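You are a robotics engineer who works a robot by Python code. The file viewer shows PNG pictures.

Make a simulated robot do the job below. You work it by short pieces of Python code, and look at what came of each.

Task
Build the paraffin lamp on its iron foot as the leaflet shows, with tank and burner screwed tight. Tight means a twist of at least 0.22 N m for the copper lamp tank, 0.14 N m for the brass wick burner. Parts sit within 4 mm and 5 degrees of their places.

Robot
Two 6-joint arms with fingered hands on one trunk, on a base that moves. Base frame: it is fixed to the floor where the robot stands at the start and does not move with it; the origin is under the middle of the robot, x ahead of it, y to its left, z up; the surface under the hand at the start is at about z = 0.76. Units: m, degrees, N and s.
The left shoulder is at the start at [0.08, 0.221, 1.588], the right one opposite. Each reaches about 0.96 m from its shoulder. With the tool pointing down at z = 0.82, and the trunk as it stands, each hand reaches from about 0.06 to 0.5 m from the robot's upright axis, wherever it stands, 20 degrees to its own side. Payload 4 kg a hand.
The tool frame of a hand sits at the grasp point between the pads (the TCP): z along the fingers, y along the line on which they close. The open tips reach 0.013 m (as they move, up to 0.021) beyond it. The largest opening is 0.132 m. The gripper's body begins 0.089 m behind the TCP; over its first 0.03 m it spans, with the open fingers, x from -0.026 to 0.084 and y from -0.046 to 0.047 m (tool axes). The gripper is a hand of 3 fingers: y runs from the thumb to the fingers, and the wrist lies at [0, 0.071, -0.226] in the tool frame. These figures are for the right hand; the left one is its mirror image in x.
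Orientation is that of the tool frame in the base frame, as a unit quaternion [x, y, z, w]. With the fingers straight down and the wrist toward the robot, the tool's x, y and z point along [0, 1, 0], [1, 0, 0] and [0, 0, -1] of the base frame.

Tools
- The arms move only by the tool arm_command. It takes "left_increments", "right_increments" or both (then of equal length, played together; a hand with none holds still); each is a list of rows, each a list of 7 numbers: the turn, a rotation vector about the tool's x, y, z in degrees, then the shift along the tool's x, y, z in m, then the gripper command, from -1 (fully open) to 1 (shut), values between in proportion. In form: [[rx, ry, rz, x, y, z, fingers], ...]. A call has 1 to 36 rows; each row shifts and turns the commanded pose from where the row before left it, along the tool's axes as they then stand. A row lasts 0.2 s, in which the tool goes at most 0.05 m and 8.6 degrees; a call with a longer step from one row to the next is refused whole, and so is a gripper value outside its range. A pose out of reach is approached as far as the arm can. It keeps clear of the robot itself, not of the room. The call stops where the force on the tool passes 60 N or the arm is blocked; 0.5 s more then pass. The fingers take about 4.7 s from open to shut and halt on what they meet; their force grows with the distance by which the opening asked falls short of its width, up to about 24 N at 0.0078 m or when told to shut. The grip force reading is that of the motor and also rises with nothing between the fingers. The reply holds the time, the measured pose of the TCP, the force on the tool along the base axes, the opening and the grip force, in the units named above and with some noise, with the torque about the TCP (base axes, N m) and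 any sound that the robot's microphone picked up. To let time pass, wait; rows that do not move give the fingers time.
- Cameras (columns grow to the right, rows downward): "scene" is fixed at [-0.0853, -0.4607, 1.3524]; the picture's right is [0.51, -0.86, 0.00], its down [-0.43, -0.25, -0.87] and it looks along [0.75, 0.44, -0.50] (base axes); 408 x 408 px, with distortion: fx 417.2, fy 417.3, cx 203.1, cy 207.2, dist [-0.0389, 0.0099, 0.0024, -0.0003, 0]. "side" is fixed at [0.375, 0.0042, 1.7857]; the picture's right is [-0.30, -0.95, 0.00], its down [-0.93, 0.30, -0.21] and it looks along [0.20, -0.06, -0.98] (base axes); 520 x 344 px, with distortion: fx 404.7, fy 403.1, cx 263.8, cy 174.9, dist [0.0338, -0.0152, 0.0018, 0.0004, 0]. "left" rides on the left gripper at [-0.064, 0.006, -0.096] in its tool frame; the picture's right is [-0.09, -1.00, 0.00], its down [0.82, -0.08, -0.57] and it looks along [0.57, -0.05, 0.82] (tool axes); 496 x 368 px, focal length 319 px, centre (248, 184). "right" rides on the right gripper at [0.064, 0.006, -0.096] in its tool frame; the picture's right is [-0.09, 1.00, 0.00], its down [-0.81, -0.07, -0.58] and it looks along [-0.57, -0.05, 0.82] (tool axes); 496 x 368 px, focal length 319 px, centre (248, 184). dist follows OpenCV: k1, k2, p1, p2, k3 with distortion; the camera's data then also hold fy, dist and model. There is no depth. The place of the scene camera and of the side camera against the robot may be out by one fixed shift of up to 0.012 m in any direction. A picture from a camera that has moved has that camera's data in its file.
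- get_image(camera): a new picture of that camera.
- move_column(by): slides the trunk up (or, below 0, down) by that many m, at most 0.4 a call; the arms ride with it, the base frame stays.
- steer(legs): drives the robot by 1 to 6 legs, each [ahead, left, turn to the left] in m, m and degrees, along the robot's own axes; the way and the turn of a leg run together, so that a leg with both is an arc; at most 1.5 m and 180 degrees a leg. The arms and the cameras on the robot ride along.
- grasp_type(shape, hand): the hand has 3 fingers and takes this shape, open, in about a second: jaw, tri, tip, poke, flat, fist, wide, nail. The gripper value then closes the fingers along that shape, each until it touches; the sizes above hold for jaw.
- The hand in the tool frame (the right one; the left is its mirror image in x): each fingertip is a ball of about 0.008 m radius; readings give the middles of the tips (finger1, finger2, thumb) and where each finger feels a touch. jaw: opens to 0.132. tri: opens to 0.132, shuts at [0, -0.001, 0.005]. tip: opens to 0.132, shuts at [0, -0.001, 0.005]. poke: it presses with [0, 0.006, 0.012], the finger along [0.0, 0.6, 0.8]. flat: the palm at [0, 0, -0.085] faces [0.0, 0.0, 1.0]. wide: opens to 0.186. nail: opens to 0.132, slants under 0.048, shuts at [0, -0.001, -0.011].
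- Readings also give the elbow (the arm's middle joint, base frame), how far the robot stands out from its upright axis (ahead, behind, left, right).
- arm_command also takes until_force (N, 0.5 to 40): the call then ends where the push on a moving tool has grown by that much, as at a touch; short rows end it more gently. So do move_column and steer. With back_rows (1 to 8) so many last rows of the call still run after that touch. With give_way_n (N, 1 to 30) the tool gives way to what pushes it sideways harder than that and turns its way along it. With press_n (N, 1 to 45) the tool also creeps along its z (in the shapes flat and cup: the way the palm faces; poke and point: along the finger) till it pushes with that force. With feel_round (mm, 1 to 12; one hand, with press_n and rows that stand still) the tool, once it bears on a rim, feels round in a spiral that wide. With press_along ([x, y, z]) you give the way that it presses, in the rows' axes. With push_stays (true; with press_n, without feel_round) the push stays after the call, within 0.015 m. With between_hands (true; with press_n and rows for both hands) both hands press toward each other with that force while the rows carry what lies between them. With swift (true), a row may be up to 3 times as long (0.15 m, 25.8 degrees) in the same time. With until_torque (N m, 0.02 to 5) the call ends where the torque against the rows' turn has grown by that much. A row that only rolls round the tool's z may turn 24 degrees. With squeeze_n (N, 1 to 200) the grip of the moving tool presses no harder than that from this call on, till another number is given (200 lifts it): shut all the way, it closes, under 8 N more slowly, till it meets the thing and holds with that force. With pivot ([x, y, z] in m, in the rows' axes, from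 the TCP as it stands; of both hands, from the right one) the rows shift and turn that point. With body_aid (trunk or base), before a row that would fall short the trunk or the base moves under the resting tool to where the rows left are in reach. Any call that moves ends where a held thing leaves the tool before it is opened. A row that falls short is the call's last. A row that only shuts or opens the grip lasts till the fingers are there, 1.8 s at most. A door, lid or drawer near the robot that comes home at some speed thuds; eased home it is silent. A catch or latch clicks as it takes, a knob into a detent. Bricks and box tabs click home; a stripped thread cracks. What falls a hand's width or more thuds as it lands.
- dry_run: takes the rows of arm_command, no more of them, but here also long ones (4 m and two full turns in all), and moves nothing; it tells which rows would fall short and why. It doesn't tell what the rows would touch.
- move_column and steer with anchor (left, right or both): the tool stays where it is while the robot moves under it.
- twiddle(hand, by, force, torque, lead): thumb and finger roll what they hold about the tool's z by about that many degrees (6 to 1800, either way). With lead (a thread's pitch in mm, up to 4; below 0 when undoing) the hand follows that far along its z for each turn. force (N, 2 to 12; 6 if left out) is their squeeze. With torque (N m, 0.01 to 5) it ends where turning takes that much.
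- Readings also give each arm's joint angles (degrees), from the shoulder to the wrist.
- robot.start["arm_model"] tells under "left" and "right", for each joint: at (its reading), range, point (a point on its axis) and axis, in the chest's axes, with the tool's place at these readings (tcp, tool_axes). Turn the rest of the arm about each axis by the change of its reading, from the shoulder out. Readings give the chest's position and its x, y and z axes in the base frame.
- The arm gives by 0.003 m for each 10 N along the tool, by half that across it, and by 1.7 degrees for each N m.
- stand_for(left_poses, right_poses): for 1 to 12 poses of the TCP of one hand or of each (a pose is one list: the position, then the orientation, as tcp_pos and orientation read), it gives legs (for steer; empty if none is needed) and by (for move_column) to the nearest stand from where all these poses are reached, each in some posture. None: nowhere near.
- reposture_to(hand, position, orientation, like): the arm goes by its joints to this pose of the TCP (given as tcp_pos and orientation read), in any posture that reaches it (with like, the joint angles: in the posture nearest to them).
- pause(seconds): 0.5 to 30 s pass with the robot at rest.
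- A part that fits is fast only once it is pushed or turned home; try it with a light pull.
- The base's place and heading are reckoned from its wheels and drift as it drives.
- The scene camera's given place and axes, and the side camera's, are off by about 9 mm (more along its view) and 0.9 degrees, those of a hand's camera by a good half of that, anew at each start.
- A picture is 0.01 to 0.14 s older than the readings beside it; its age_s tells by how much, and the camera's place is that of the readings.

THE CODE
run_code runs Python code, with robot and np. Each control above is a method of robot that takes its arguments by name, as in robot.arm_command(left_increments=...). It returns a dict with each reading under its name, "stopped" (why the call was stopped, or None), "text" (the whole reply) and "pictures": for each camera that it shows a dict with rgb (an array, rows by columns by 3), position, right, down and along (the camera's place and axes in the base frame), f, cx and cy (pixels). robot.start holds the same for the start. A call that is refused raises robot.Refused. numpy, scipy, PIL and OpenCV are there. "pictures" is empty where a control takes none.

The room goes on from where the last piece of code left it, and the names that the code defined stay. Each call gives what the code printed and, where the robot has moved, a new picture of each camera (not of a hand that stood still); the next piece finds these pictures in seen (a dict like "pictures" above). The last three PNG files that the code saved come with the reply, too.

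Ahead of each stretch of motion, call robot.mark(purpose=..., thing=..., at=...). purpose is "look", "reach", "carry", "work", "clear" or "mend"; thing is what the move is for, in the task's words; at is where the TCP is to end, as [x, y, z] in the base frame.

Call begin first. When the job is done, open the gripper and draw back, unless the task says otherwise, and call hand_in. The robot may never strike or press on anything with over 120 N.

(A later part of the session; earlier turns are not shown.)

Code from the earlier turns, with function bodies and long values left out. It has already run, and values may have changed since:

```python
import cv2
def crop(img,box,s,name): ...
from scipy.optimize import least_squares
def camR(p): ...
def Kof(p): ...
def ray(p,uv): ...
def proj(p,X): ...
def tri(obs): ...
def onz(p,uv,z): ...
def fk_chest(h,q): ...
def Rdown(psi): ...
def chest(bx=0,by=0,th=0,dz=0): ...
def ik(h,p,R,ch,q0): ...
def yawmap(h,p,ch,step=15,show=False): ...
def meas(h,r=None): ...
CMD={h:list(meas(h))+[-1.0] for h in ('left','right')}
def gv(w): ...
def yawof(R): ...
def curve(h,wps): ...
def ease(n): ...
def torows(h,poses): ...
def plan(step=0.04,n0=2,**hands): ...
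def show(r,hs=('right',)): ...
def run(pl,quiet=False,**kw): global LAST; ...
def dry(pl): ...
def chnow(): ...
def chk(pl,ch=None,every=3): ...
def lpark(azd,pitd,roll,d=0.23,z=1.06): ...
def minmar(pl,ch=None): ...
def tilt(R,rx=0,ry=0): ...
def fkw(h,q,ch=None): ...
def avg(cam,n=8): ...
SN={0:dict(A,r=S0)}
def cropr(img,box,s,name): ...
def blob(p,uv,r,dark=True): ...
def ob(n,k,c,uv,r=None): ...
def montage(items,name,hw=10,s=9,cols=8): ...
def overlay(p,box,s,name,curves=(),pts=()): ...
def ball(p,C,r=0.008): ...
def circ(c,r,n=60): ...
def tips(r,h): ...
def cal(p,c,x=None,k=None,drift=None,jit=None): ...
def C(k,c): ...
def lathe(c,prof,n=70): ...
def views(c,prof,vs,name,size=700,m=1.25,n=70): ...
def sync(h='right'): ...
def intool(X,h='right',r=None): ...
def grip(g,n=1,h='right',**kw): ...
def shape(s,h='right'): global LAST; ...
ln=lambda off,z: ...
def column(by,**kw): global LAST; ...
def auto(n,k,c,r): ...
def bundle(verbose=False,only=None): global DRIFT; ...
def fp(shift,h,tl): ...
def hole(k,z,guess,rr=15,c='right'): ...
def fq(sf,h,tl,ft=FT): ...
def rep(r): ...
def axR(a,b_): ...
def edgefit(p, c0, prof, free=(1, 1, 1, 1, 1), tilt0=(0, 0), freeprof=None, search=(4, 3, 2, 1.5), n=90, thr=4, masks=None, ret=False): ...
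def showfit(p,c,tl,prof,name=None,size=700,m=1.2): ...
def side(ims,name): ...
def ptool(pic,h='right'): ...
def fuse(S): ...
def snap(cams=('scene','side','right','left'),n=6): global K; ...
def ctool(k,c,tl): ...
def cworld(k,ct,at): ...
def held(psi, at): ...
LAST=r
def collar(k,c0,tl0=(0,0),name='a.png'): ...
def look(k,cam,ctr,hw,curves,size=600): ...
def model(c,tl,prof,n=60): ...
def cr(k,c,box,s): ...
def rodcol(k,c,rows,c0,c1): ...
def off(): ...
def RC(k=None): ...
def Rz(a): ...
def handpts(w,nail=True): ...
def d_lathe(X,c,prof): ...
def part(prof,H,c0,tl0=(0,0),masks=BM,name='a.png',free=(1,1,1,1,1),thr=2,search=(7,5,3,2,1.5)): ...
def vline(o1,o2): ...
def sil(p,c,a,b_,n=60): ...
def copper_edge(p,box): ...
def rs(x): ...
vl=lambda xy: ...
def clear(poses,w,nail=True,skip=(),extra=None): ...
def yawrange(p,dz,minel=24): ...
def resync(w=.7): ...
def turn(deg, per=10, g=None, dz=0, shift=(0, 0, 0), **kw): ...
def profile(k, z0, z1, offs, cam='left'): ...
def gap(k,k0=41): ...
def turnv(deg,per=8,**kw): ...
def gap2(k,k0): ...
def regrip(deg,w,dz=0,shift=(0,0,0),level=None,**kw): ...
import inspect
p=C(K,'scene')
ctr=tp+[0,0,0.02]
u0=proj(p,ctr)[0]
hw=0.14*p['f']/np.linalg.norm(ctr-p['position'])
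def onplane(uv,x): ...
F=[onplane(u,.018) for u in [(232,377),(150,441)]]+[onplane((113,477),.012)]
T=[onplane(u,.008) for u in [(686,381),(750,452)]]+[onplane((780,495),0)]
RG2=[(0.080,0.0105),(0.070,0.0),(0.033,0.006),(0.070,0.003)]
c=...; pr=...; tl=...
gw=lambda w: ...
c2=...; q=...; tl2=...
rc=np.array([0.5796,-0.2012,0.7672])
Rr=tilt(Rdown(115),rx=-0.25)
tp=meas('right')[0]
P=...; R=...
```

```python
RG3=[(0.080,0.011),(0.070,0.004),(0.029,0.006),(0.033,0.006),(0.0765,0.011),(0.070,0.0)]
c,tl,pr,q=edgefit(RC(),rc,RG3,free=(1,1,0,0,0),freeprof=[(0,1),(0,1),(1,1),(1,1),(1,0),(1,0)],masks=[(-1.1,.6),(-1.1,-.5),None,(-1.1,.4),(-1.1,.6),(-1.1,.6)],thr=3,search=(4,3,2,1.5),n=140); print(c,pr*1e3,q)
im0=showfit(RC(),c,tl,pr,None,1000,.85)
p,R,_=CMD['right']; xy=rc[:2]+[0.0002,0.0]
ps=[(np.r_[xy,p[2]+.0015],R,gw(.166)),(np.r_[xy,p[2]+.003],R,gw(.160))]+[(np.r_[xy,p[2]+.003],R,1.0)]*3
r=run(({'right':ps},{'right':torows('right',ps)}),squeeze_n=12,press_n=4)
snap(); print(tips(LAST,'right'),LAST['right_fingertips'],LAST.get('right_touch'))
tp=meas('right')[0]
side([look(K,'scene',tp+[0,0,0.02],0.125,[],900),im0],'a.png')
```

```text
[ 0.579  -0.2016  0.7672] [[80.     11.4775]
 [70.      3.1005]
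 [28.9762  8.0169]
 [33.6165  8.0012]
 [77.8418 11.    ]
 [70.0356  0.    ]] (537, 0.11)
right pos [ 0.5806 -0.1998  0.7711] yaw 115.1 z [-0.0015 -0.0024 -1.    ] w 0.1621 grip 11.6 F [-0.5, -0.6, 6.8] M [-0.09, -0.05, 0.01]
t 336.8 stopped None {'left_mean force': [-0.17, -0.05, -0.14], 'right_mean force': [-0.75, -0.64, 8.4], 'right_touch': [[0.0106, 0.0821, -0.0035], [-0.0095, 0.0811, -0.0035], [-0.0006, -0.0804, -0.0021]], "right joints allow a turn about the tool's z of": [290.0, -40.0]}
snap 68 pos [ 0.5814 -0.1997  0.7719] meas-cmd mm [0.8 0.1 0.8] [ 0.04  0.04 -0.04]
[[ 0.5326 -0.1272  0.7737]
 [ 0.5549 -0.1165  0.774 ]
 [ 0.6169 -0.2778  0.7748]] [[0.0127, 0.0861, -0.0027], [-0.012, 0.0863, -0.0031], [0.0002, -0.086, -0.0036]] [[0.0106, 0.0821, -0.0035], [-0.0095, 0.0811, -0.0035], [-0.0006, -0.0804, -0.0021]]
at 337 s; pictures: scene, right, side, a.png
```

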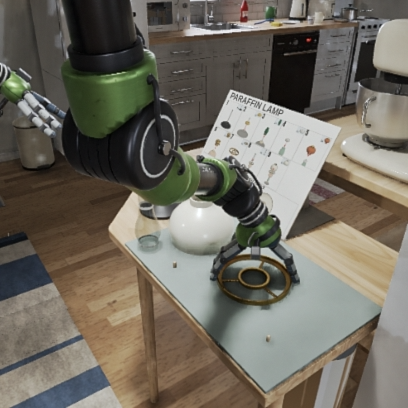

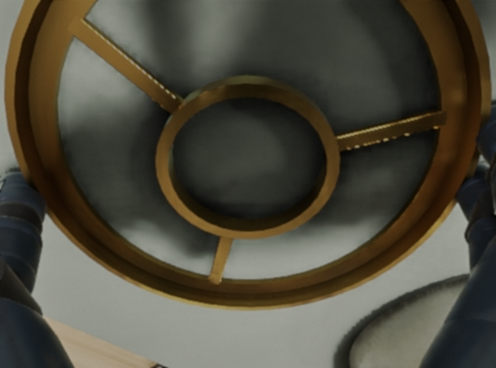

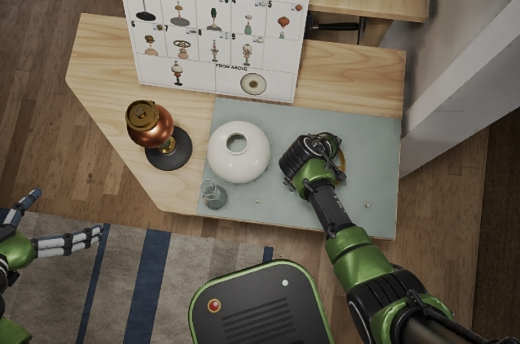

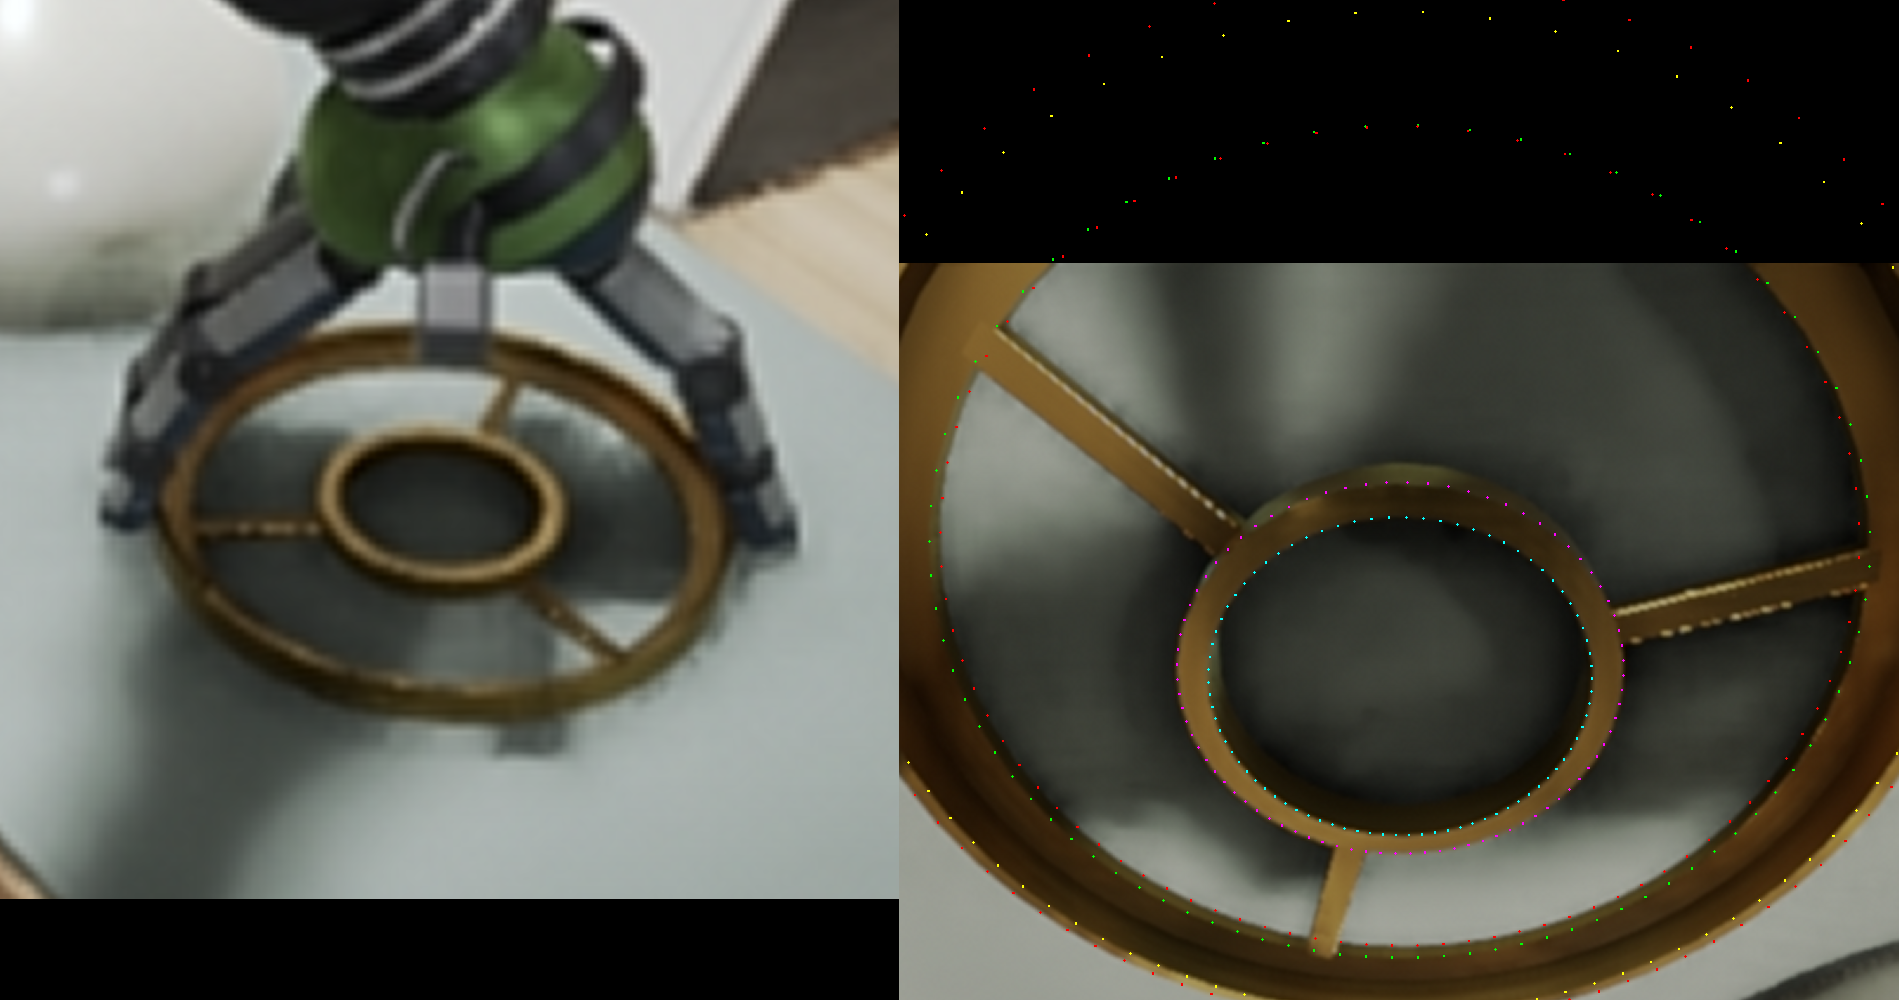

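```python
RG=[(0.080,0.0115),(0.029,0.008),(0.0336,0.008),(0.070,0.0)]; RGM=[(-1.1,.6),None,(-1.1,.4),(-1.1,.6)]
def ringfit(c0,name=None,search=(6,4,3,2,1.5),tl0=(0,0)):
    c,tl,pr,q=edgefit(RC(),c0,RG,tilt0=tl0,masks=RGM,thr=3,search=search,n=140)
    P,R=meas('right',SN[K]['r']); print('ring',c,np.degrees(tl).round(2),q,'tool',ctool(K,c,tl))
    if name: showfit(RC(),c,tl,RG,name,1000,.9)
    return c,tl
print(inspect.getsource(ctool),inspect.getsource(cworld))
c,tl=ringfit(rc); ct0,at0=ctool(K,c,tl)
robot.mark(purpose='carry',thing='brass shade ring',at=[0.734,0.150,1.010])
p,R,_=CMD['right']
r=run(plan(step=.004,right=[(p+[0,0,.012],R,1.0)]))
snap(); print(LAST['right_fingertips'],LAST.get('right_touch'))
c,tl=ringfit(rc+[0,0,.009],'b.png',search=(12,8,6,4,3,2,1.5))
```

```text
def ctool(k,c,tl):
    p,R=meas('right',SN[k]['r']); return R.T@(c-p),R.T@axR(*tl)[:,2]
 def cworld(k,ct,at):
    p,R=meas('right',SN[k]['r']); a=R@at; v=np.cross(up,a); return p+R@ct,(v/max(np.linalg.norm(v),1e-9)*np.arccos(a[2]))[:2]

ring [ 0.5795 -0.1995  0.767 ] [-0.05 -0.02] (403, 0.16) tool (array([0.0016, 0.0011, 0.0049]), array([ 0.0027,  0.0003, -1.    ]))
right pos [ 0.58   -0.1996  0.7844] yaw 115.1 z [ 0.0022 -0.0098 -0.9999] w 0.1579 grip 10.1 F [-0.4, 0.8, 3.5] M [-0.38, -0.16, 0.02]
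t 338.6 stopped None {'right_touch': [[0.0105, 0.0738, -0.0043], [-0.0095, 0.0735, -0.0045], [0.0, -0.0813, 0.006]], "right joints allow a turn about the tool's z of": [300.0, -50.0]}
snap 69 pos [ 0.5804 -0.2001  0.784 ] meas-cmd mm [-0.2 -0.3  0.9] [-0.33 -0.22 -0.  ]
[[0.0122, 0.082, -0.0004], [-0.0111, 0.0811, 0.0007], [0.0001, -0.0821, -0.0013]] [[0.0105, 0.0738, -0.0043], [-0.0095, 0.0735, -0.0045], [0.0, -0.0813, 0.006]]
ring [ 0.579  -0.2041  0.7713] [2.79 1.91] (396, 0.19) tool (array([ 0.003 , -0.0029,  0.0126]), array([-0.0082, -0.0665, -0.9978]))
at 339 s; pictures: scene, right, side, b.png
```

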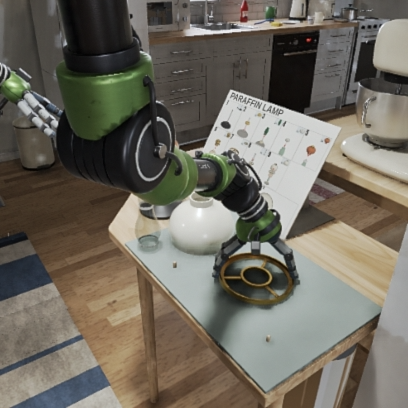

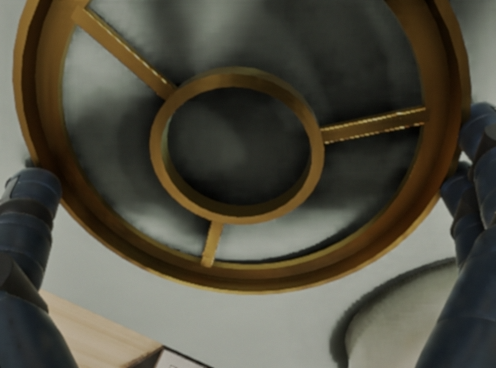

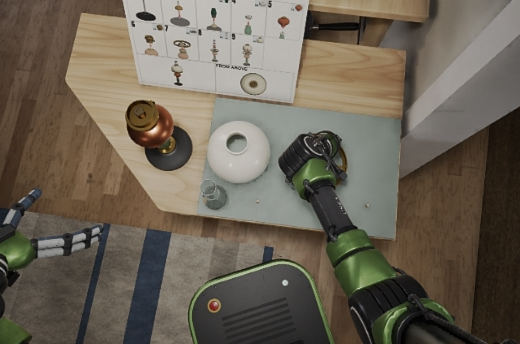

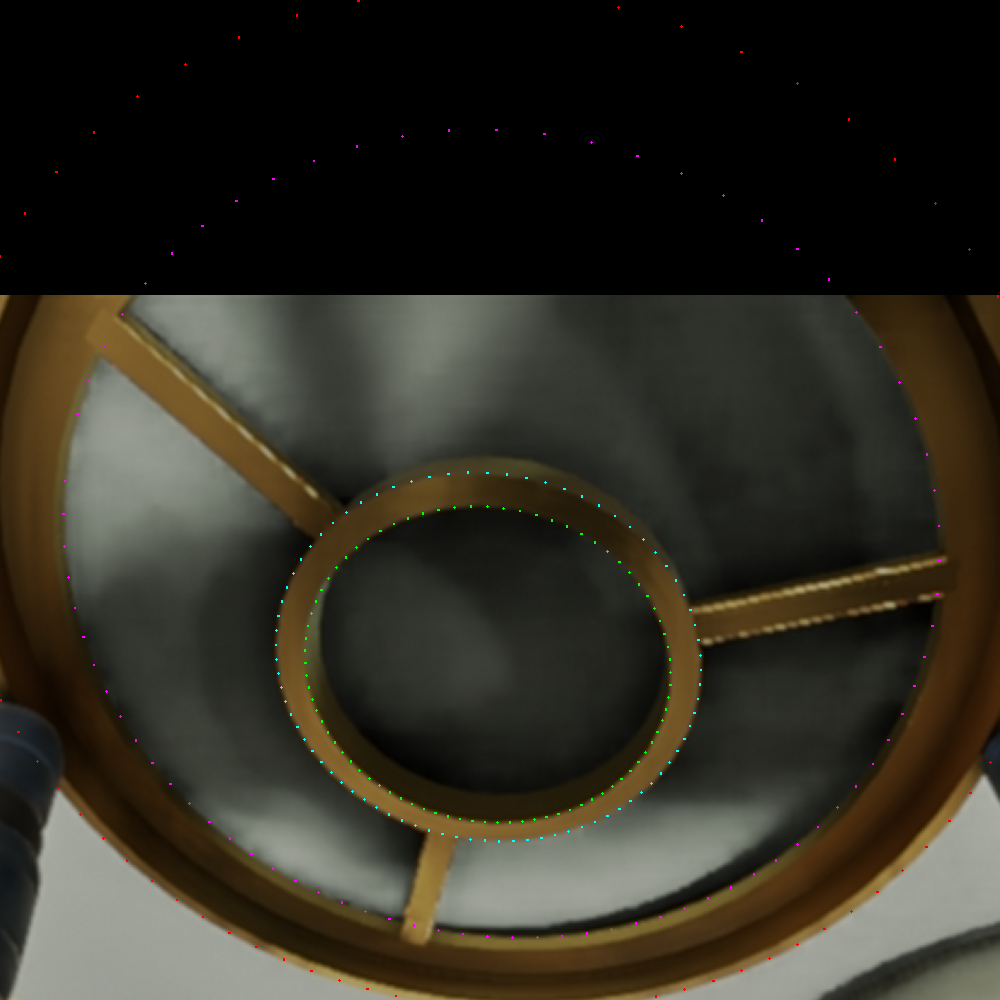

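```python
p=C(68,'right')
for uv in [(78,27),(443,118),(216,281)]:
    X=onz(p,uv,0.7702); print(X,np.degrees(np.arctan2(X[1]+0.1995,X[0]-0.5795)))
psi=95; ey=Rdown(psi)[:,1]
tgt=np.array([0.579,-0.204,0.80])-0.0235*ey
robot.mark(purpose='mend',thing='brass shade ring',at=[float(tgt[0]),float(tgt[1]),0.781])
r=grip(gw(.170),1)
p0=CMD['right'][0].copy()
pl=plan(step=.012,n0=6,right=[(p0+[0,-0.002,0.014],111,gw(.155)),(tgt,psi,gw(.128))]); print(minmar(pl))
r=run(pl)
snap(); print(LAST['right_fingertips'],LAST.get('right_touch'))
c,tl=ringfit(np.array([0.579,-0.204,0.7672]),'a.png',search=(12,8,6,4,3,2,1.5))
tp=meas('right')[0]
side([look(K,'scene',tp+[0,0,0.0],0.125,[],1000),look(K,'side',tp,0.14,[],700)],'c.png')
```

```text
[ 0.5507 -0.2628  0.7702] -114.43711171173646
[ 0.538  -0.1427  0.7702] 126.13115257246386
[ 0.6485 -0.1918  0.7702] 6.359268399864994
right pos [ 0.5803 -0.2001  0.7845] yaw 115.1 z [ 0.0017 -0.0078 -1.    ] w 0.1693 grip 0.0 F [-0.1, 0.3, 0.3] M [0.03, -0.03, 0.0]
t 340.5 stopped None {'left_mean force': [-0.02, -0.07, 0.11], 'right_mean force': [-0.19, 0.12, 1.35], "right joints allow a turn about the tool's z of": [300.0, -50.0]}
[('right', 6, np.float64(44.4), np.float64(0.0), array([  2.,   1.,   0.,  69., -43., -71., -82.]))]
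right pos [ 0.5809 -0.2277  0.7977] yaw 95.0 z [-0.0024  0.0099 -0.9999] w 0.133 grip 0.0 F [0.0, -0.4, 0.0] M [-0.02, 0.02, 0.01]
t 342.3 stopped None {"right joints allow a turn about the tool's z of": [280.0, -60.0]}
snap 70 pos [ 0.5807 -0.2276  0.7977] meas-cmd mm [-0.4 -0.2 -2.3] [ 0.57  0.05 -0.  ]
[[0.0121, 0.0756, 0.0052], [-0.0119, 0.0754, 0.0054], [-0.001, -0.0746, 0.0036]] None
ring [ 0.5816 -0.2082  0.7649] [-2.98 -3.38] (245, 0.47) tool (array([-0.0026,  0.0189,  0.033 ]), array([ 0.0542,  0.0668, -0.9963]))
at 342 s; pictures: scene, right, side, a.png, c.png
```

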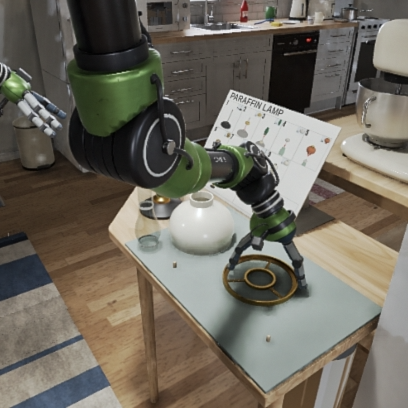

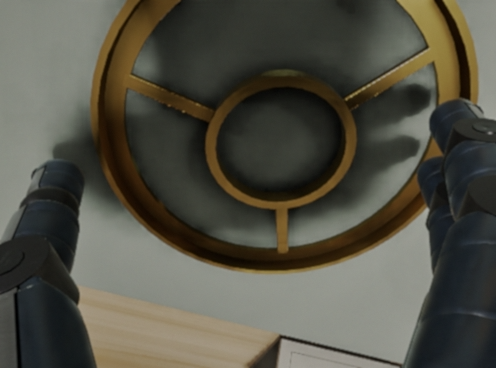

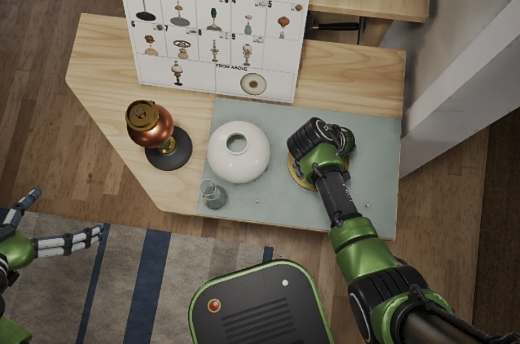

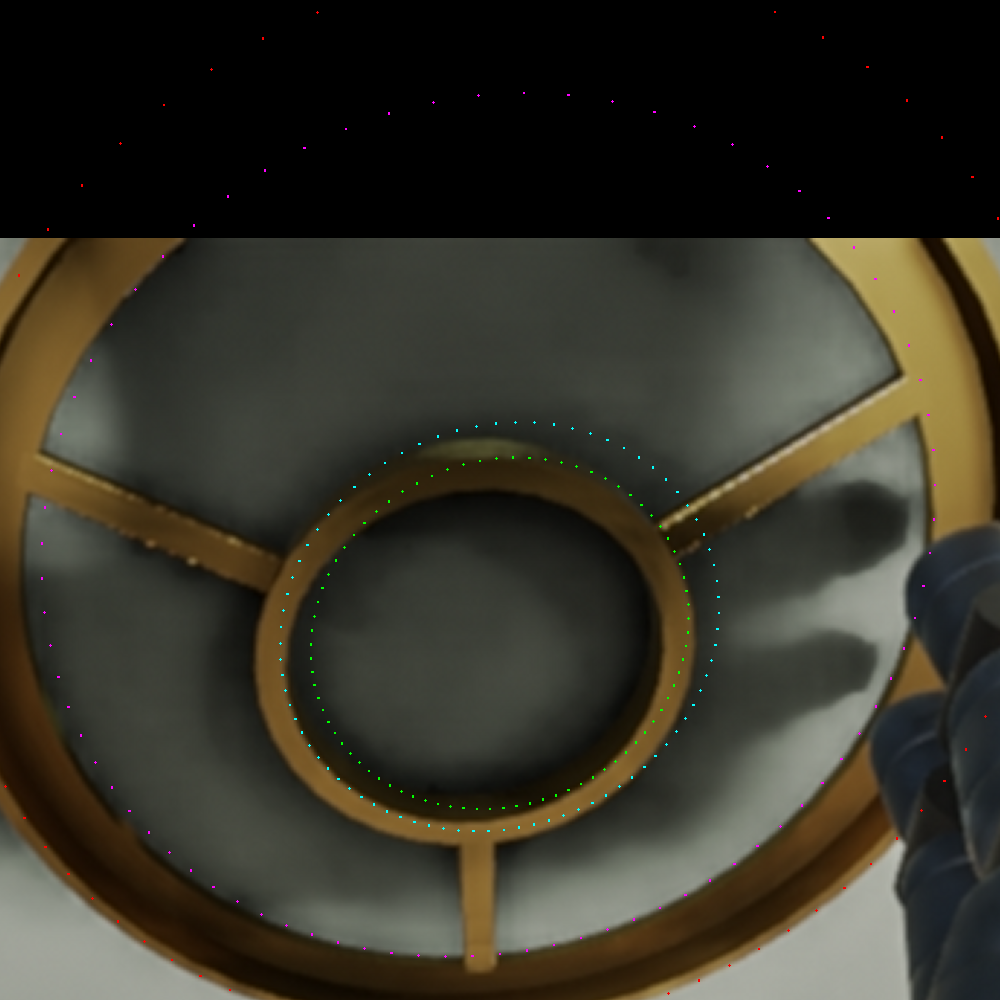

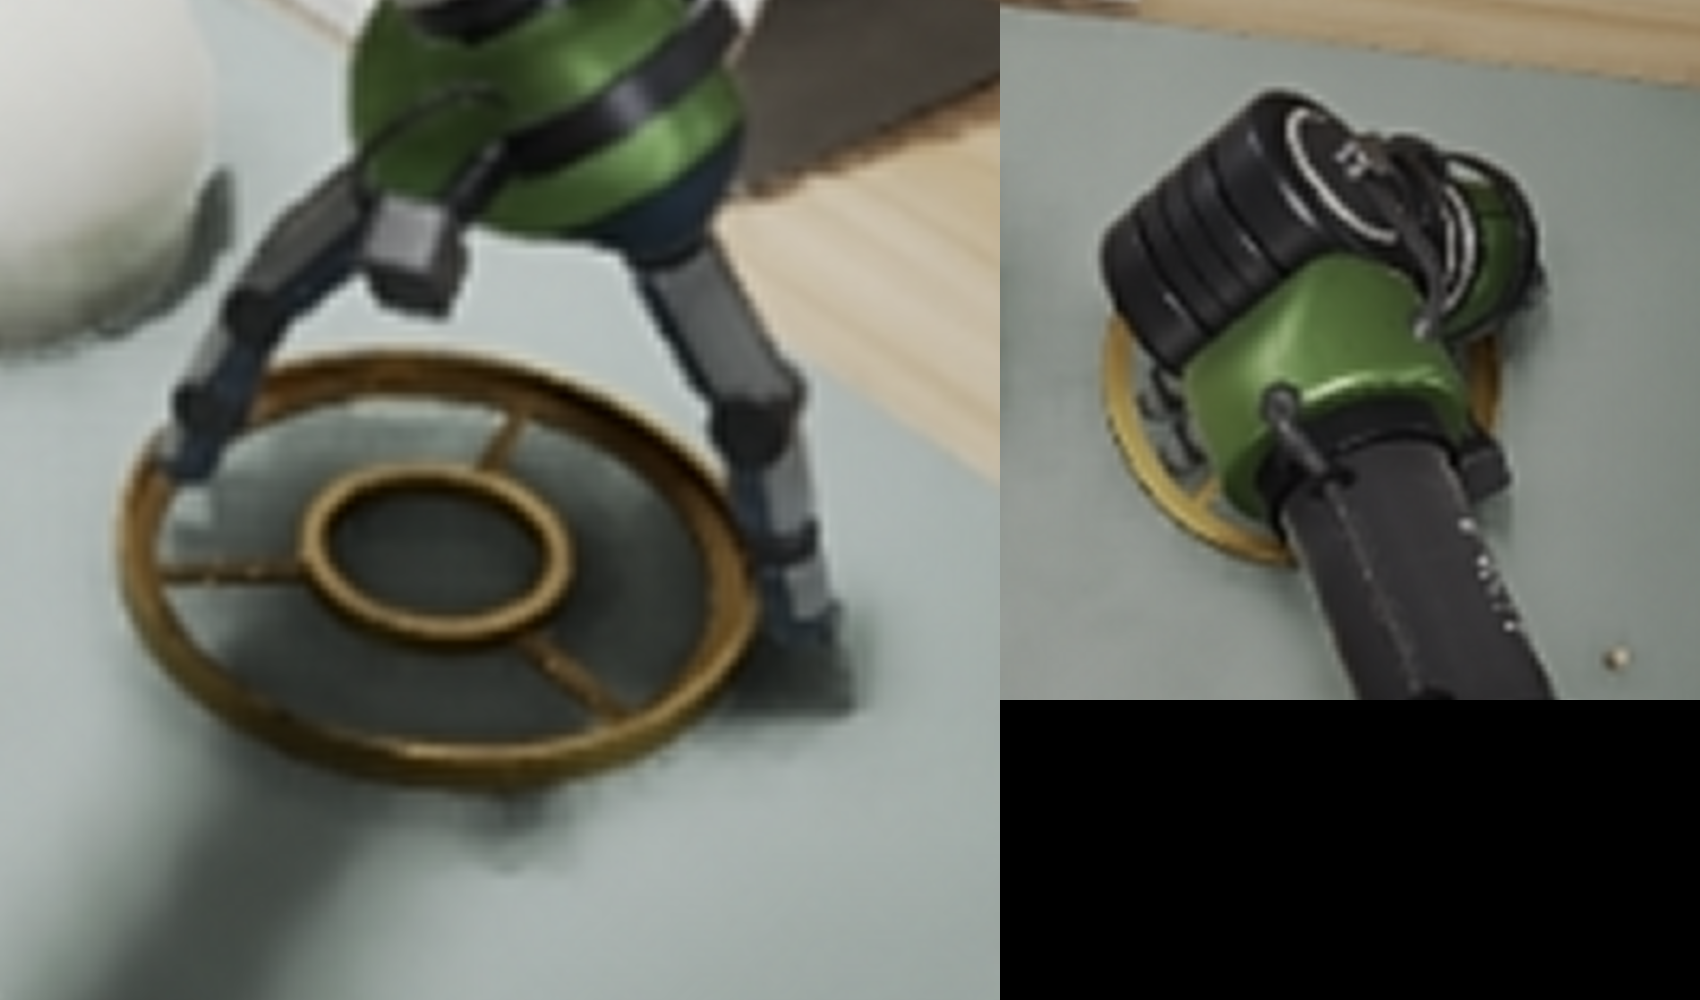

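```python
X=onz(RC(),(281,143),0.7752); print(X)
c,tl=ringfit(np.r_[X[:2],0.7672],'b.png',search=(6,4,3,2,1.5))
for uv in [(130,82),(431,55),(283,251)]:
    X=onz(RC(),uv,0.7702); print(X,np.degrees(np.arctan2(X[1]-c[1],X[0]-c[0])))
for cam in ('scene',):
    c_,tl_,pr,q=edgefit(C(K,cam),np.r_[c[:2],0.7672],[(0.080,0),(0.080,.0115),(0.070,0)],free=(1,1,0,0,0),masks=[(.45,1.1),(-1.1,-.2),(-1.1,-.1)],thr=5,search=(2,1.5)); print(cam,c_,q)
```

```text
[ 0.5798 -0.212   0.7752]
ring [ 0.5806 -0.212   0.7663] [-0.22 -3.01] (223, 0.48) tool (array([-0.0013,  0.0152,  0.0316]), array([ 0.052 ,  0.0182, -0.9985]))
[ 0.5543 -0.2737  0.7702] -113.09299543252561
[ 0.5449 -0.1553  0.7702] 122.16059362890506
[ 0.6529 -0.2065  0.7702] 4.3414824333678075
scene [ 0.5832 -0.2118  0.7672] (100, 0.23)
at 342 s; pictures: b.png
```

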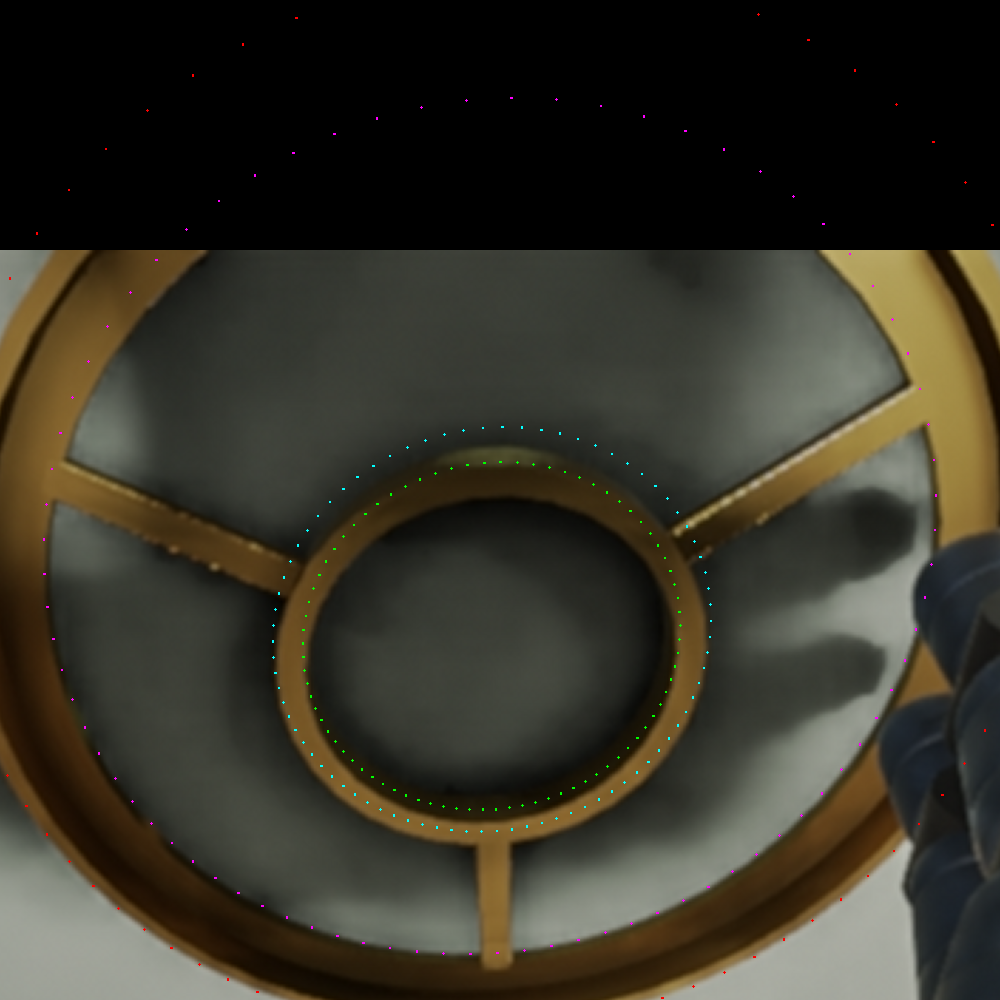

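```python
c,tl=ringfit(np.r_[0.584,-0.2117,0.7672],'a.png',search=(4,3,2,1.5))
az=[]
for uv in [(130,82),(431,55),(283,251)]:
    X=onz(RC(),uv,0.7702); az.append(np.degrees(np.arctan2(X[1]-c[1],X[0]-c[0])))
print(az)
assert abs(np.degrees(tl)).max()<1.0
rc=c.copy(); resync()
psi=84; ey=Rdown(psi)[:,1]; Rr=tilt(Rdown(psi),rx=0.2)
print('tip heights',(np.array([[0,.065,.005],[0,-.065,.004]])@Rr.T)[:,2])
xy=(rc-0.0238*ey)[:2]
pl=plan(step=.008,n0=4,right=[((xy[0],xy[1],0.795),Rr,gw(.122)),((xy[0],xy[1],0.785),Rr,gw(.122))]); print(minmar(pl))
r=run(pl)
r=run(plan(step=.002,right=[((xy[0],xy[1],0.777),Rr,gw(.122))]),until_force=3)
snap(); print(tips(LAST,'right'),LAST['right_fingertips'],LAST.get('right_touch'))
c,tl=ringfit(rc,'a.png',search=(4,3,2,1.5)); print([np.linalg.norm((t-c)[:2]) for t in tips(LAST,'right')])
tp=meas('right')[0]
side([look(K,'scene',tp+[0,0,0.0],0.125,[],1000),look(K,'side',tp,0.14,[],700)],'c.png')
```

```text
ring [ 0.5846 -0.2118  0.766 ] [0.   0.14] (394, 0.17) tool (array([-0.0052,  0.0151,  0.0318]), array([-0.0023,  0.0097, -1.    ]))
[np.float64(-116.07179645617529), np.float64(125.02127861281869), np.float64(4.452677102888617)]
tip heights [-0.0052 -0.0038]
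[('right', 4, np.float64(39.7), np.float64(0.0001), array([  3.,   5.,   0.,  62., -42., -74., -72.]))]
right pos [ 0.5826 -0.2355  0.7845] yaw 83.9 z [-0.0042 -0.0038 -1.    ] w 0.1213 grip 0.1 F [-0.6, -0.5, -0.4] M [0.01, 0.0, 0.02]
t 343.8 stopped None {"right joints allow a turn about the tool's z of": [270.0, -70.0]}
right pos [ 0.5834 -0.2363  0.7807] yaw 84.0 z [-0.0041 -0.0018 -1.    ] w 0.1227 grip 0.1 F [0.3, -0.8, 1.5] M [0.07, -0.01, -0.03]
t 345.5 stopped stopped in row 6 (right hand): the force on the tool changed by as much as was asked; the commanded pose now lies on the row's line, as far along as the tool got {'right_touch': [[0.0114, 0.0687, 0.0125], [-0.0127, 0.0695, 0.0124], None], "right joints allow a turn about the tool's z of": [270.0, -70.0], 'stopped in row 6 (right hand)': "the force on the tool changed by as much as was asked; the commanded pose now lies on the row's line, as far along as the tool got"}
snap 71 pos [ 0.5832 -0.2363  0.7812] meas-cmd mm [-0.2  0.   0.5] [-0.04 -0.06 -0.02]
[[ 0.5784 -0.1659  0.7749]
 [ 0.6014 -0.1686  0.775 ]
 [ 0.5759 -0.3059  0.7768]] [[0.0123, 0.0695, 0.0057], [-0.0109, 0.0692, 0.0055], [0.0002, -0.07, 0.0041]] [[0.0114, 0.0687, 0.0125], [-0.0127, 0.0695, 0.0124], None]
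ring [ 0.5848 -0.2125  0.7671] [-0.1   0.03] (359, 0.11) tool (array([0.0009, 0.0239, 0.014 ]), array([ 0.0024, -0.001 , -1.    ]))
[np.float64(0.04698560348668658), np.float64(0.04688059053535715), np.float64(0.0938753545198739)]
at 346 s; pictures: scene, right, side, a.png, c.png
```

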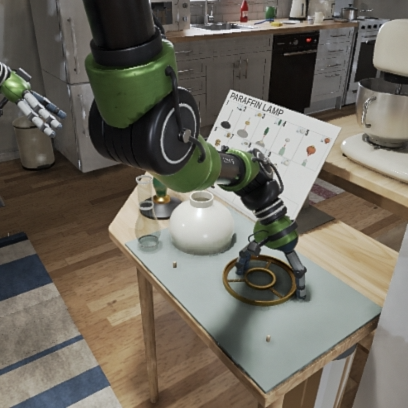

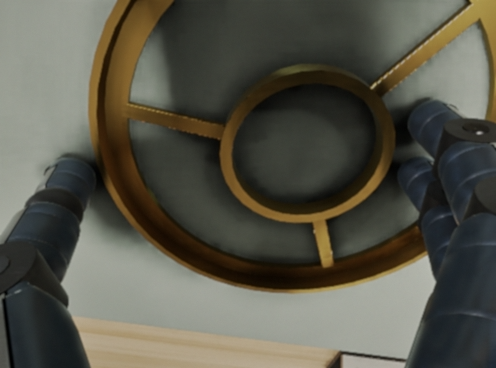

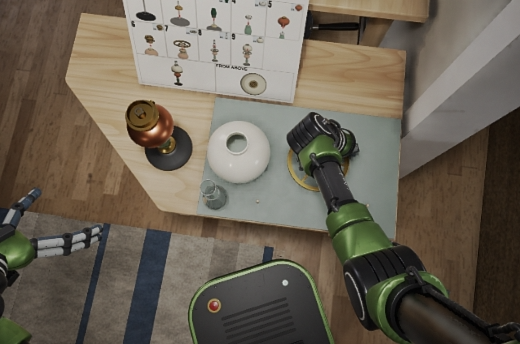

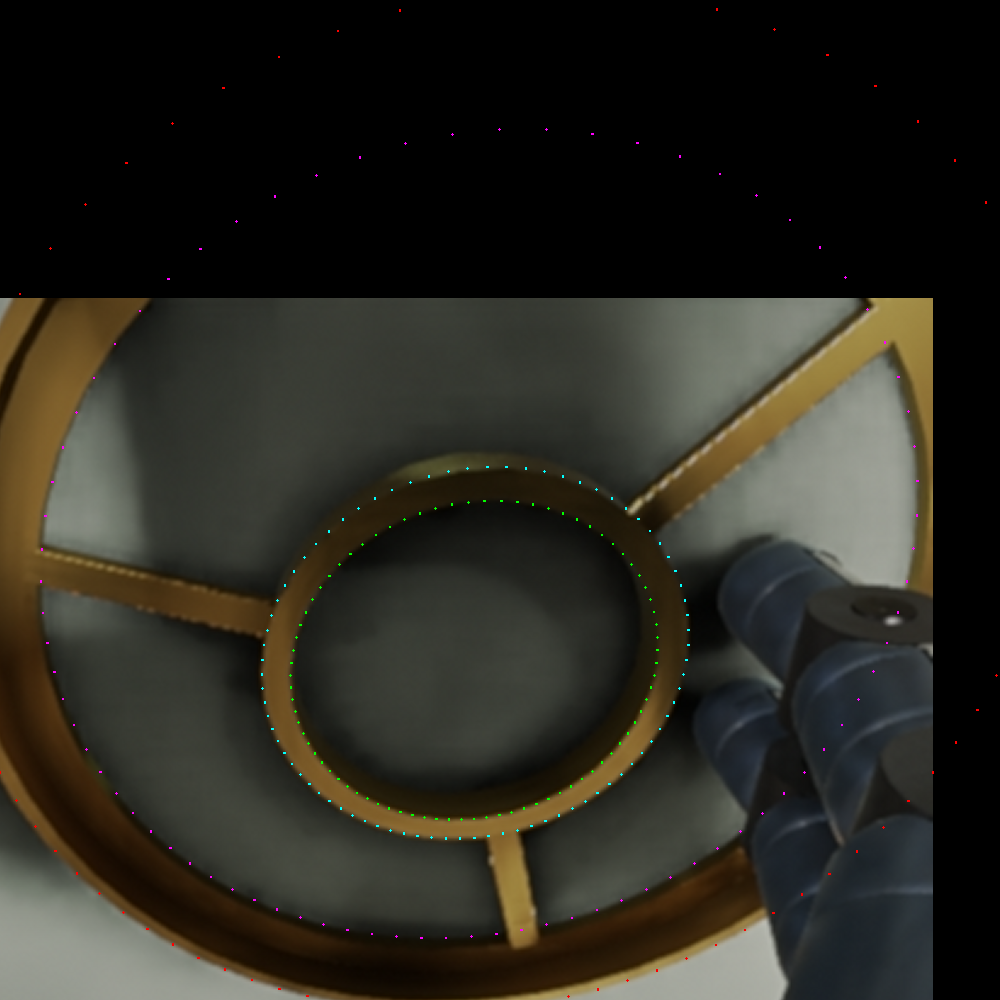

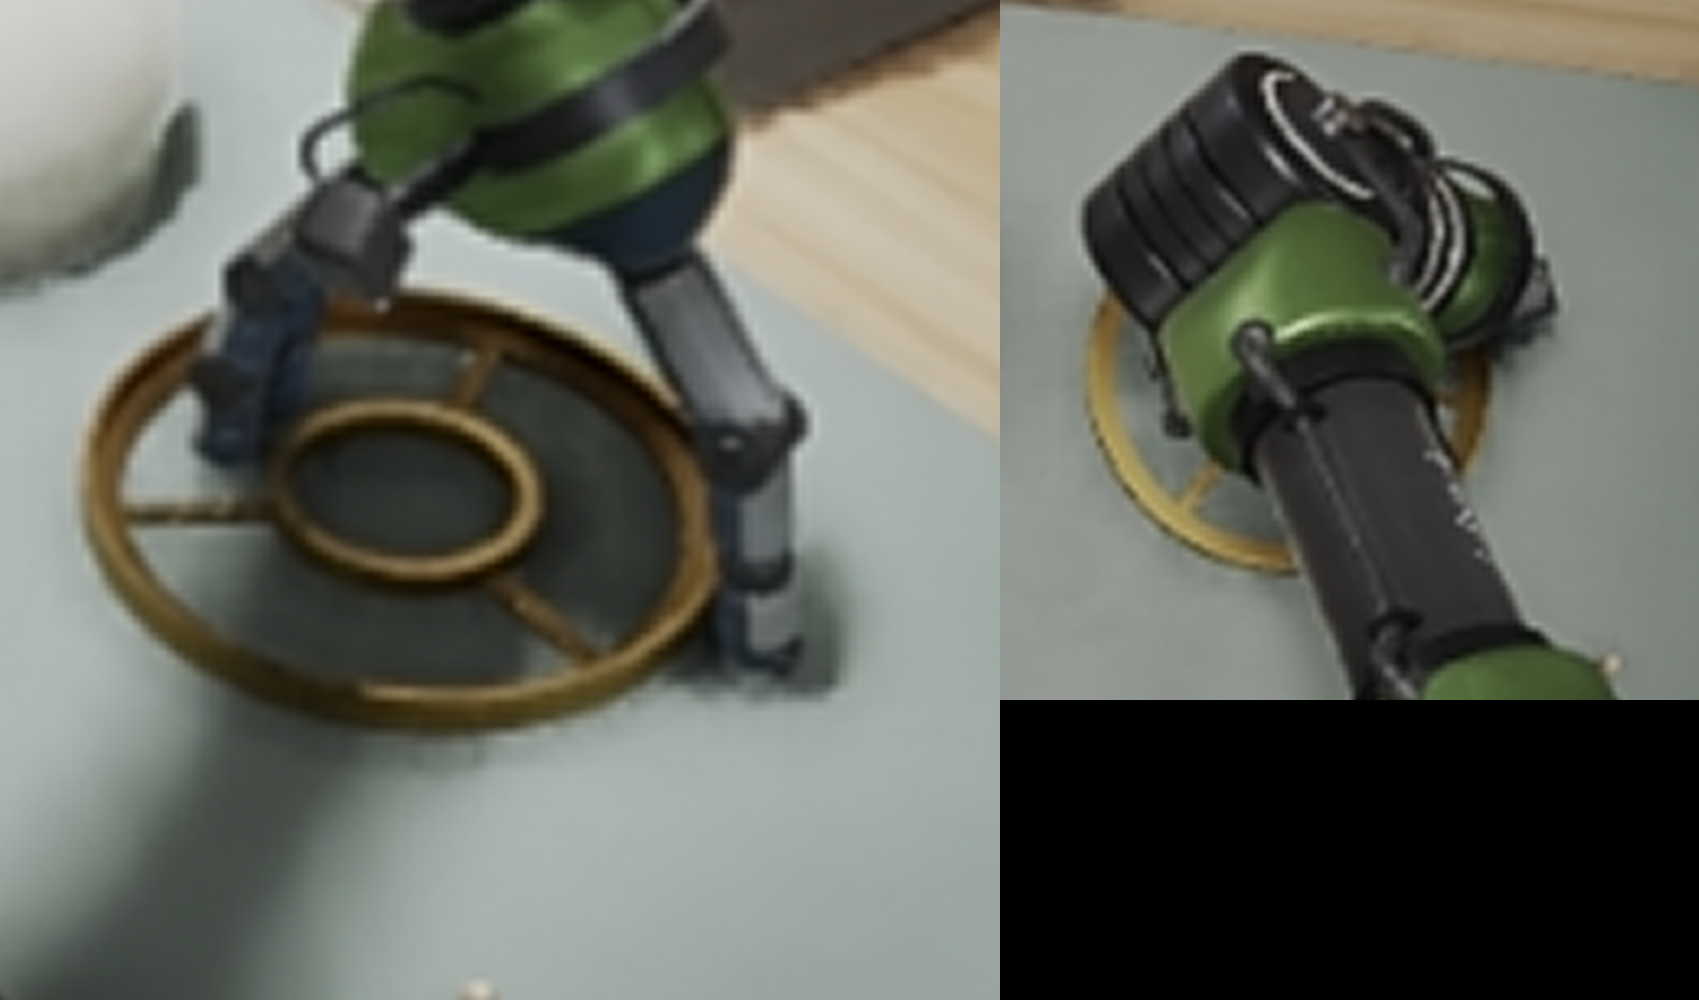

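```python
p,R,g=CMD['right']
ps=[(p,R,g)]+[(p,R,1.0)]*3
r=run(({'right':ps},{'right':torows('right',ps)}),squeeze_n=12,press_n=5)
snap(); print(tips(LAST,'right'),LAST['right_fingertips'],LAST.get('right_touch'))
c,tl=ringfit(c,None,search=(4,3,2,1.5)); ct0,at0=ctool(K,c,tl)
if LAST['right_grip_force']>9:
    robot.mark(purpose='carry',thing='brass shade ring',at=[0.742,0.128,1.020])
    p,R,_=CMD['right']
    r=run(plan(step=.005,right=[(p+[0,0,.014],R,1.0)]))
    snap(); print(LAST['right_fingertips'],LAST.get('right_touch'))
    c,tl=ringfit(cworld(K,ct0,at0)[0],'b.png',search=(6,4,3,2,1.5))
```

```text
right pos [ 0.5839 -0.2362  0.7809] yaw 84.2 z [-0.0057  0.0063 -1.    ] w 0.1062 grip 11.4 F [-0.3, 1.0, 6.9] M [0.27, 0.01, 0.0]
t 347.7 stopped None {'left_mean force': [-0.03, 0.01, -0.23], 'right_mean force': [0.19, 0.74, 4.58], 'right_touch': [[0.0101, 0.06, 0.0081], [-0.0099, 0.0581, 0.0082], [-0.0003, -0.0559, 0.0037]], "right joints allow a turn about the tool's z of": [270.0, -70.0]}
snap 72 pos [ 0.5837 -0.2357  0.7816] meas-cmd mm [-0.2  0.5  0.7] [-0.07 -0.14 -0.09]
[[ 0.5774 -0.1743  0.7763]
 [ 0.6017 -0.1784  0.7764]
 [ 0.5775 -0.2973  0.7756]] [[0.0127, 0.0609, 0.005], [-0.0118, 0.0593, 0.0048], [0.0001, -0.0615, 0.005]] [[0.0101, 0.06, 0.0081], [-0.0099, 0.0581, 0.0082], [-0.0003, -0.0559, 0.0037]]
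ring [ 0.5848 -0.2114  0.7674] [-0.1  0.2] (345, 0.19) tool (array([0.0013, 0.0242, 0.0144]), array([ 0.0006,  0.0067, -1.    ]))
right pos [ 0.5819 -0.2354  0.7927] yaw 84.0 z [-0.0062 -0.0037 -1.    ] w 0.1067 grip 12.1 F [-0.2, -0.1, -0.6] M [-0.02, -0.01, -0.02]
t 349.1 stopped None {'right_touch': [[0.0091, 0.0547, 0.0071], [-0.0093, 0.0542, 0.0057], [-0.0015, -0.0557, 0.0023]], "right joints allow a turn about the tool's z of": [270.0, -70.0]}
snap 73 pos [ 0.5818 -0.2356  0.7931] meas-cmd mm [-2.1  0.6 -1.8] [-0.58 -0.07 -0.14]
[[0.0125, 0.0604, 0.0061], [-0.0118, 0.0593, 0.0048], [0.0001, -0.0615, 0.005]] [[0.0091, 0.0547, 0.0071], [-0.0093, 0.0542, 0.0057], [-0.0015, -0.0557, 0.0023]]
ring [ 0.5826 -0.2121  0.7786] [-0.83  0.63] (344, 0.15) tool (array([0.0016, 0.0236, 0.0145]), array([-0.0053,  0.0113, -0.9999]))
at 349 s; pictures: scene, right, side, b.png
```

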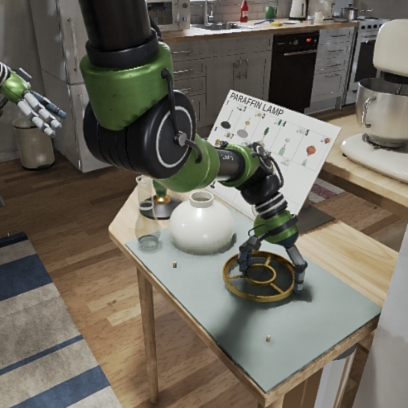

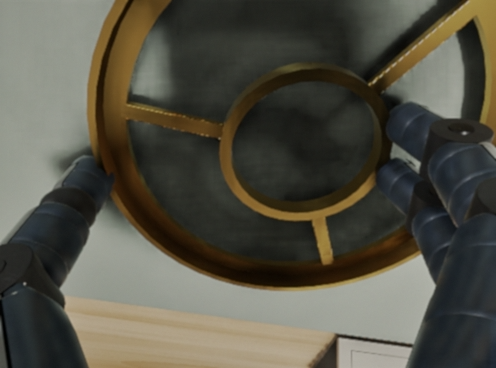

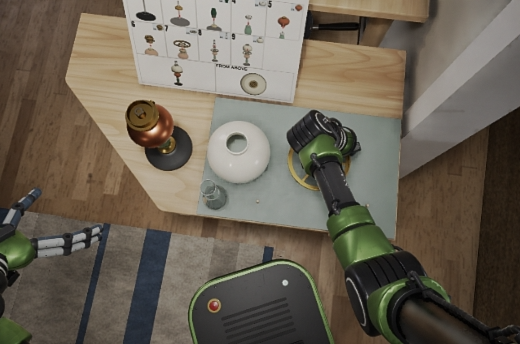

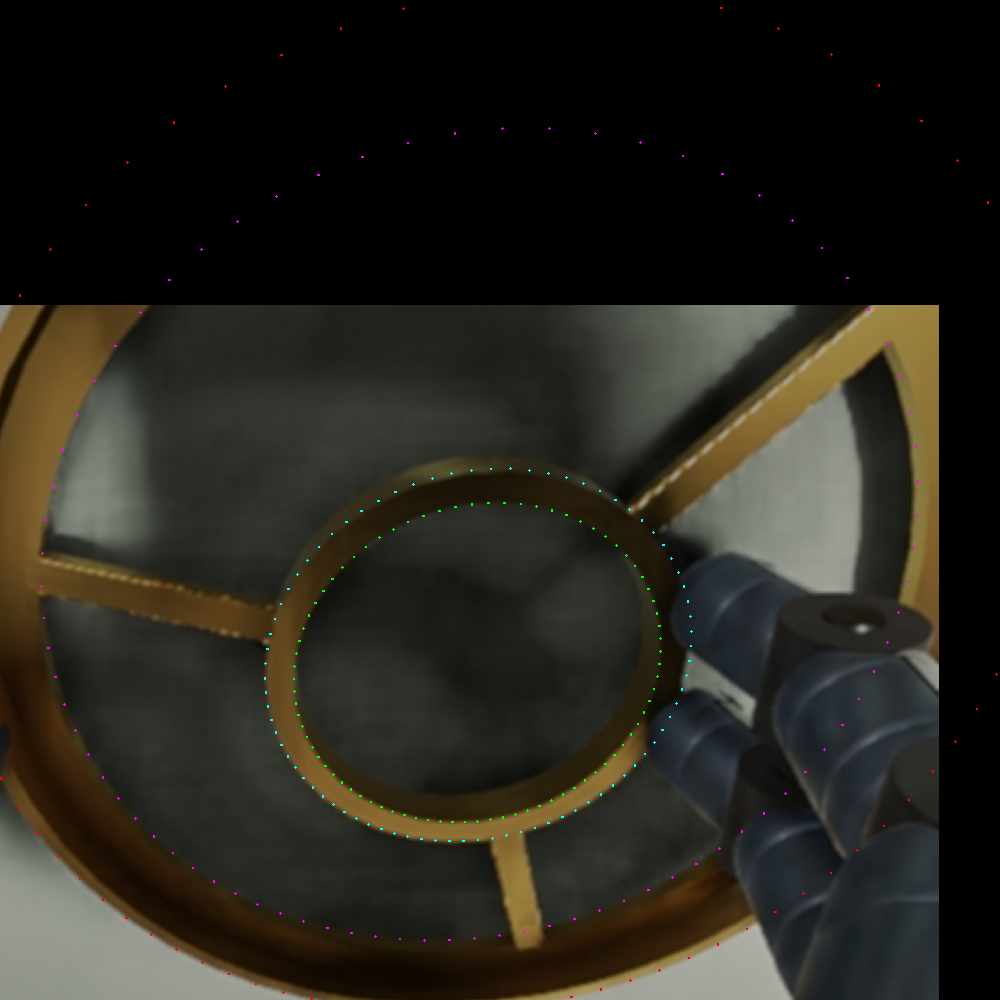

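```python
ct1,at1=ctool(K,c,tl)
LAST=robot.pause(seconds=2.0); show(LAST)
snap(('right',)); print(LAST['right_fingertips'],LAST.get('right_touch'))
c,tl=ringfit(cworld(K,ct1,at1)[0],None,search=(3,2,1.5),tl0=cworld(K,ct1,at1)[1])
ct2,at2=ctool(K,c,tl); print((ct2-ct1)*1e3,np.degrees(at2-at1))
g0=cv2.cvtColor(SN[K-1]['right']['rgb'],cv2.COLOR_RGB2GRAY); g1=cv2.cvtColor(SN[K]['right']['rgb'],cv2.COLOR_RGB2GRAY)
pts0=np.float32([(128,112),(220,131),(372,86),(320,220),(326,262),(470,12)]).reshape(-1,1,2)
p1,st,er=cv2.calcOpticalFlowPyrLK(g0,g1,pts0,None,winSize=(21,21),maxLevel=1); print((p1-pts0).reshape(-1,2))
```

```text
right pos [ 0.5822 -0.2355  0.7929] yaw 84.0 z [-0.0062 -0.0037 -1.    ] w 0.1067 grip 11.5 F [0.8, 0.2, -0.5] M [0.0, 0.05, -0.01]
t 351.1 stopped None {'left_mean force': [-0.13, 0.02, 0.15], 'right_mean force': [0.13, -0.01, -0.99], 'right_touch': [[0.0089, 0.0549, 0.0059], [-0.0099, 0.0545, 0.0063], [-0.0011, -0.056, 0.0028]]}
snap 74 pos [ 0.582  -0.2357  0.7934] meas-cmd mm [-1.9  0.5 -1.5] [-0.59 -0.08 -0.15]
[[0.0125, 0.0604, 0.0061], [-0.0118, 0.0593, 0.0048], [0.0001, -0.0615, 0.005]] [[0.0089, 0.0549, 0.0059], [-0.0099, 0.0545, 0.0063], [-0.0011, -0.056, 0.0028]]
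ring [ 0.5828 -0.2121  0.7787] [-0.85  0.6 ] (348, 0.17) tool (array([0.0016, 0.0236, 0.0145]), array([-0.0051,  0.0114, -0.9999]))
[-0.0107  0.0055  0.02  ] [ 0.0166  0.007  -0.    ]
[[-0.0428  0.03  ]
 [ 0.4408 -0.4036]
 [-0.0299  0.0199]
 [ 0.0444 -0.0213]
 [-0.0124  0.2202]
 [-0.1339  0.15  ]]
at 351 s; pictures: scene, side
```

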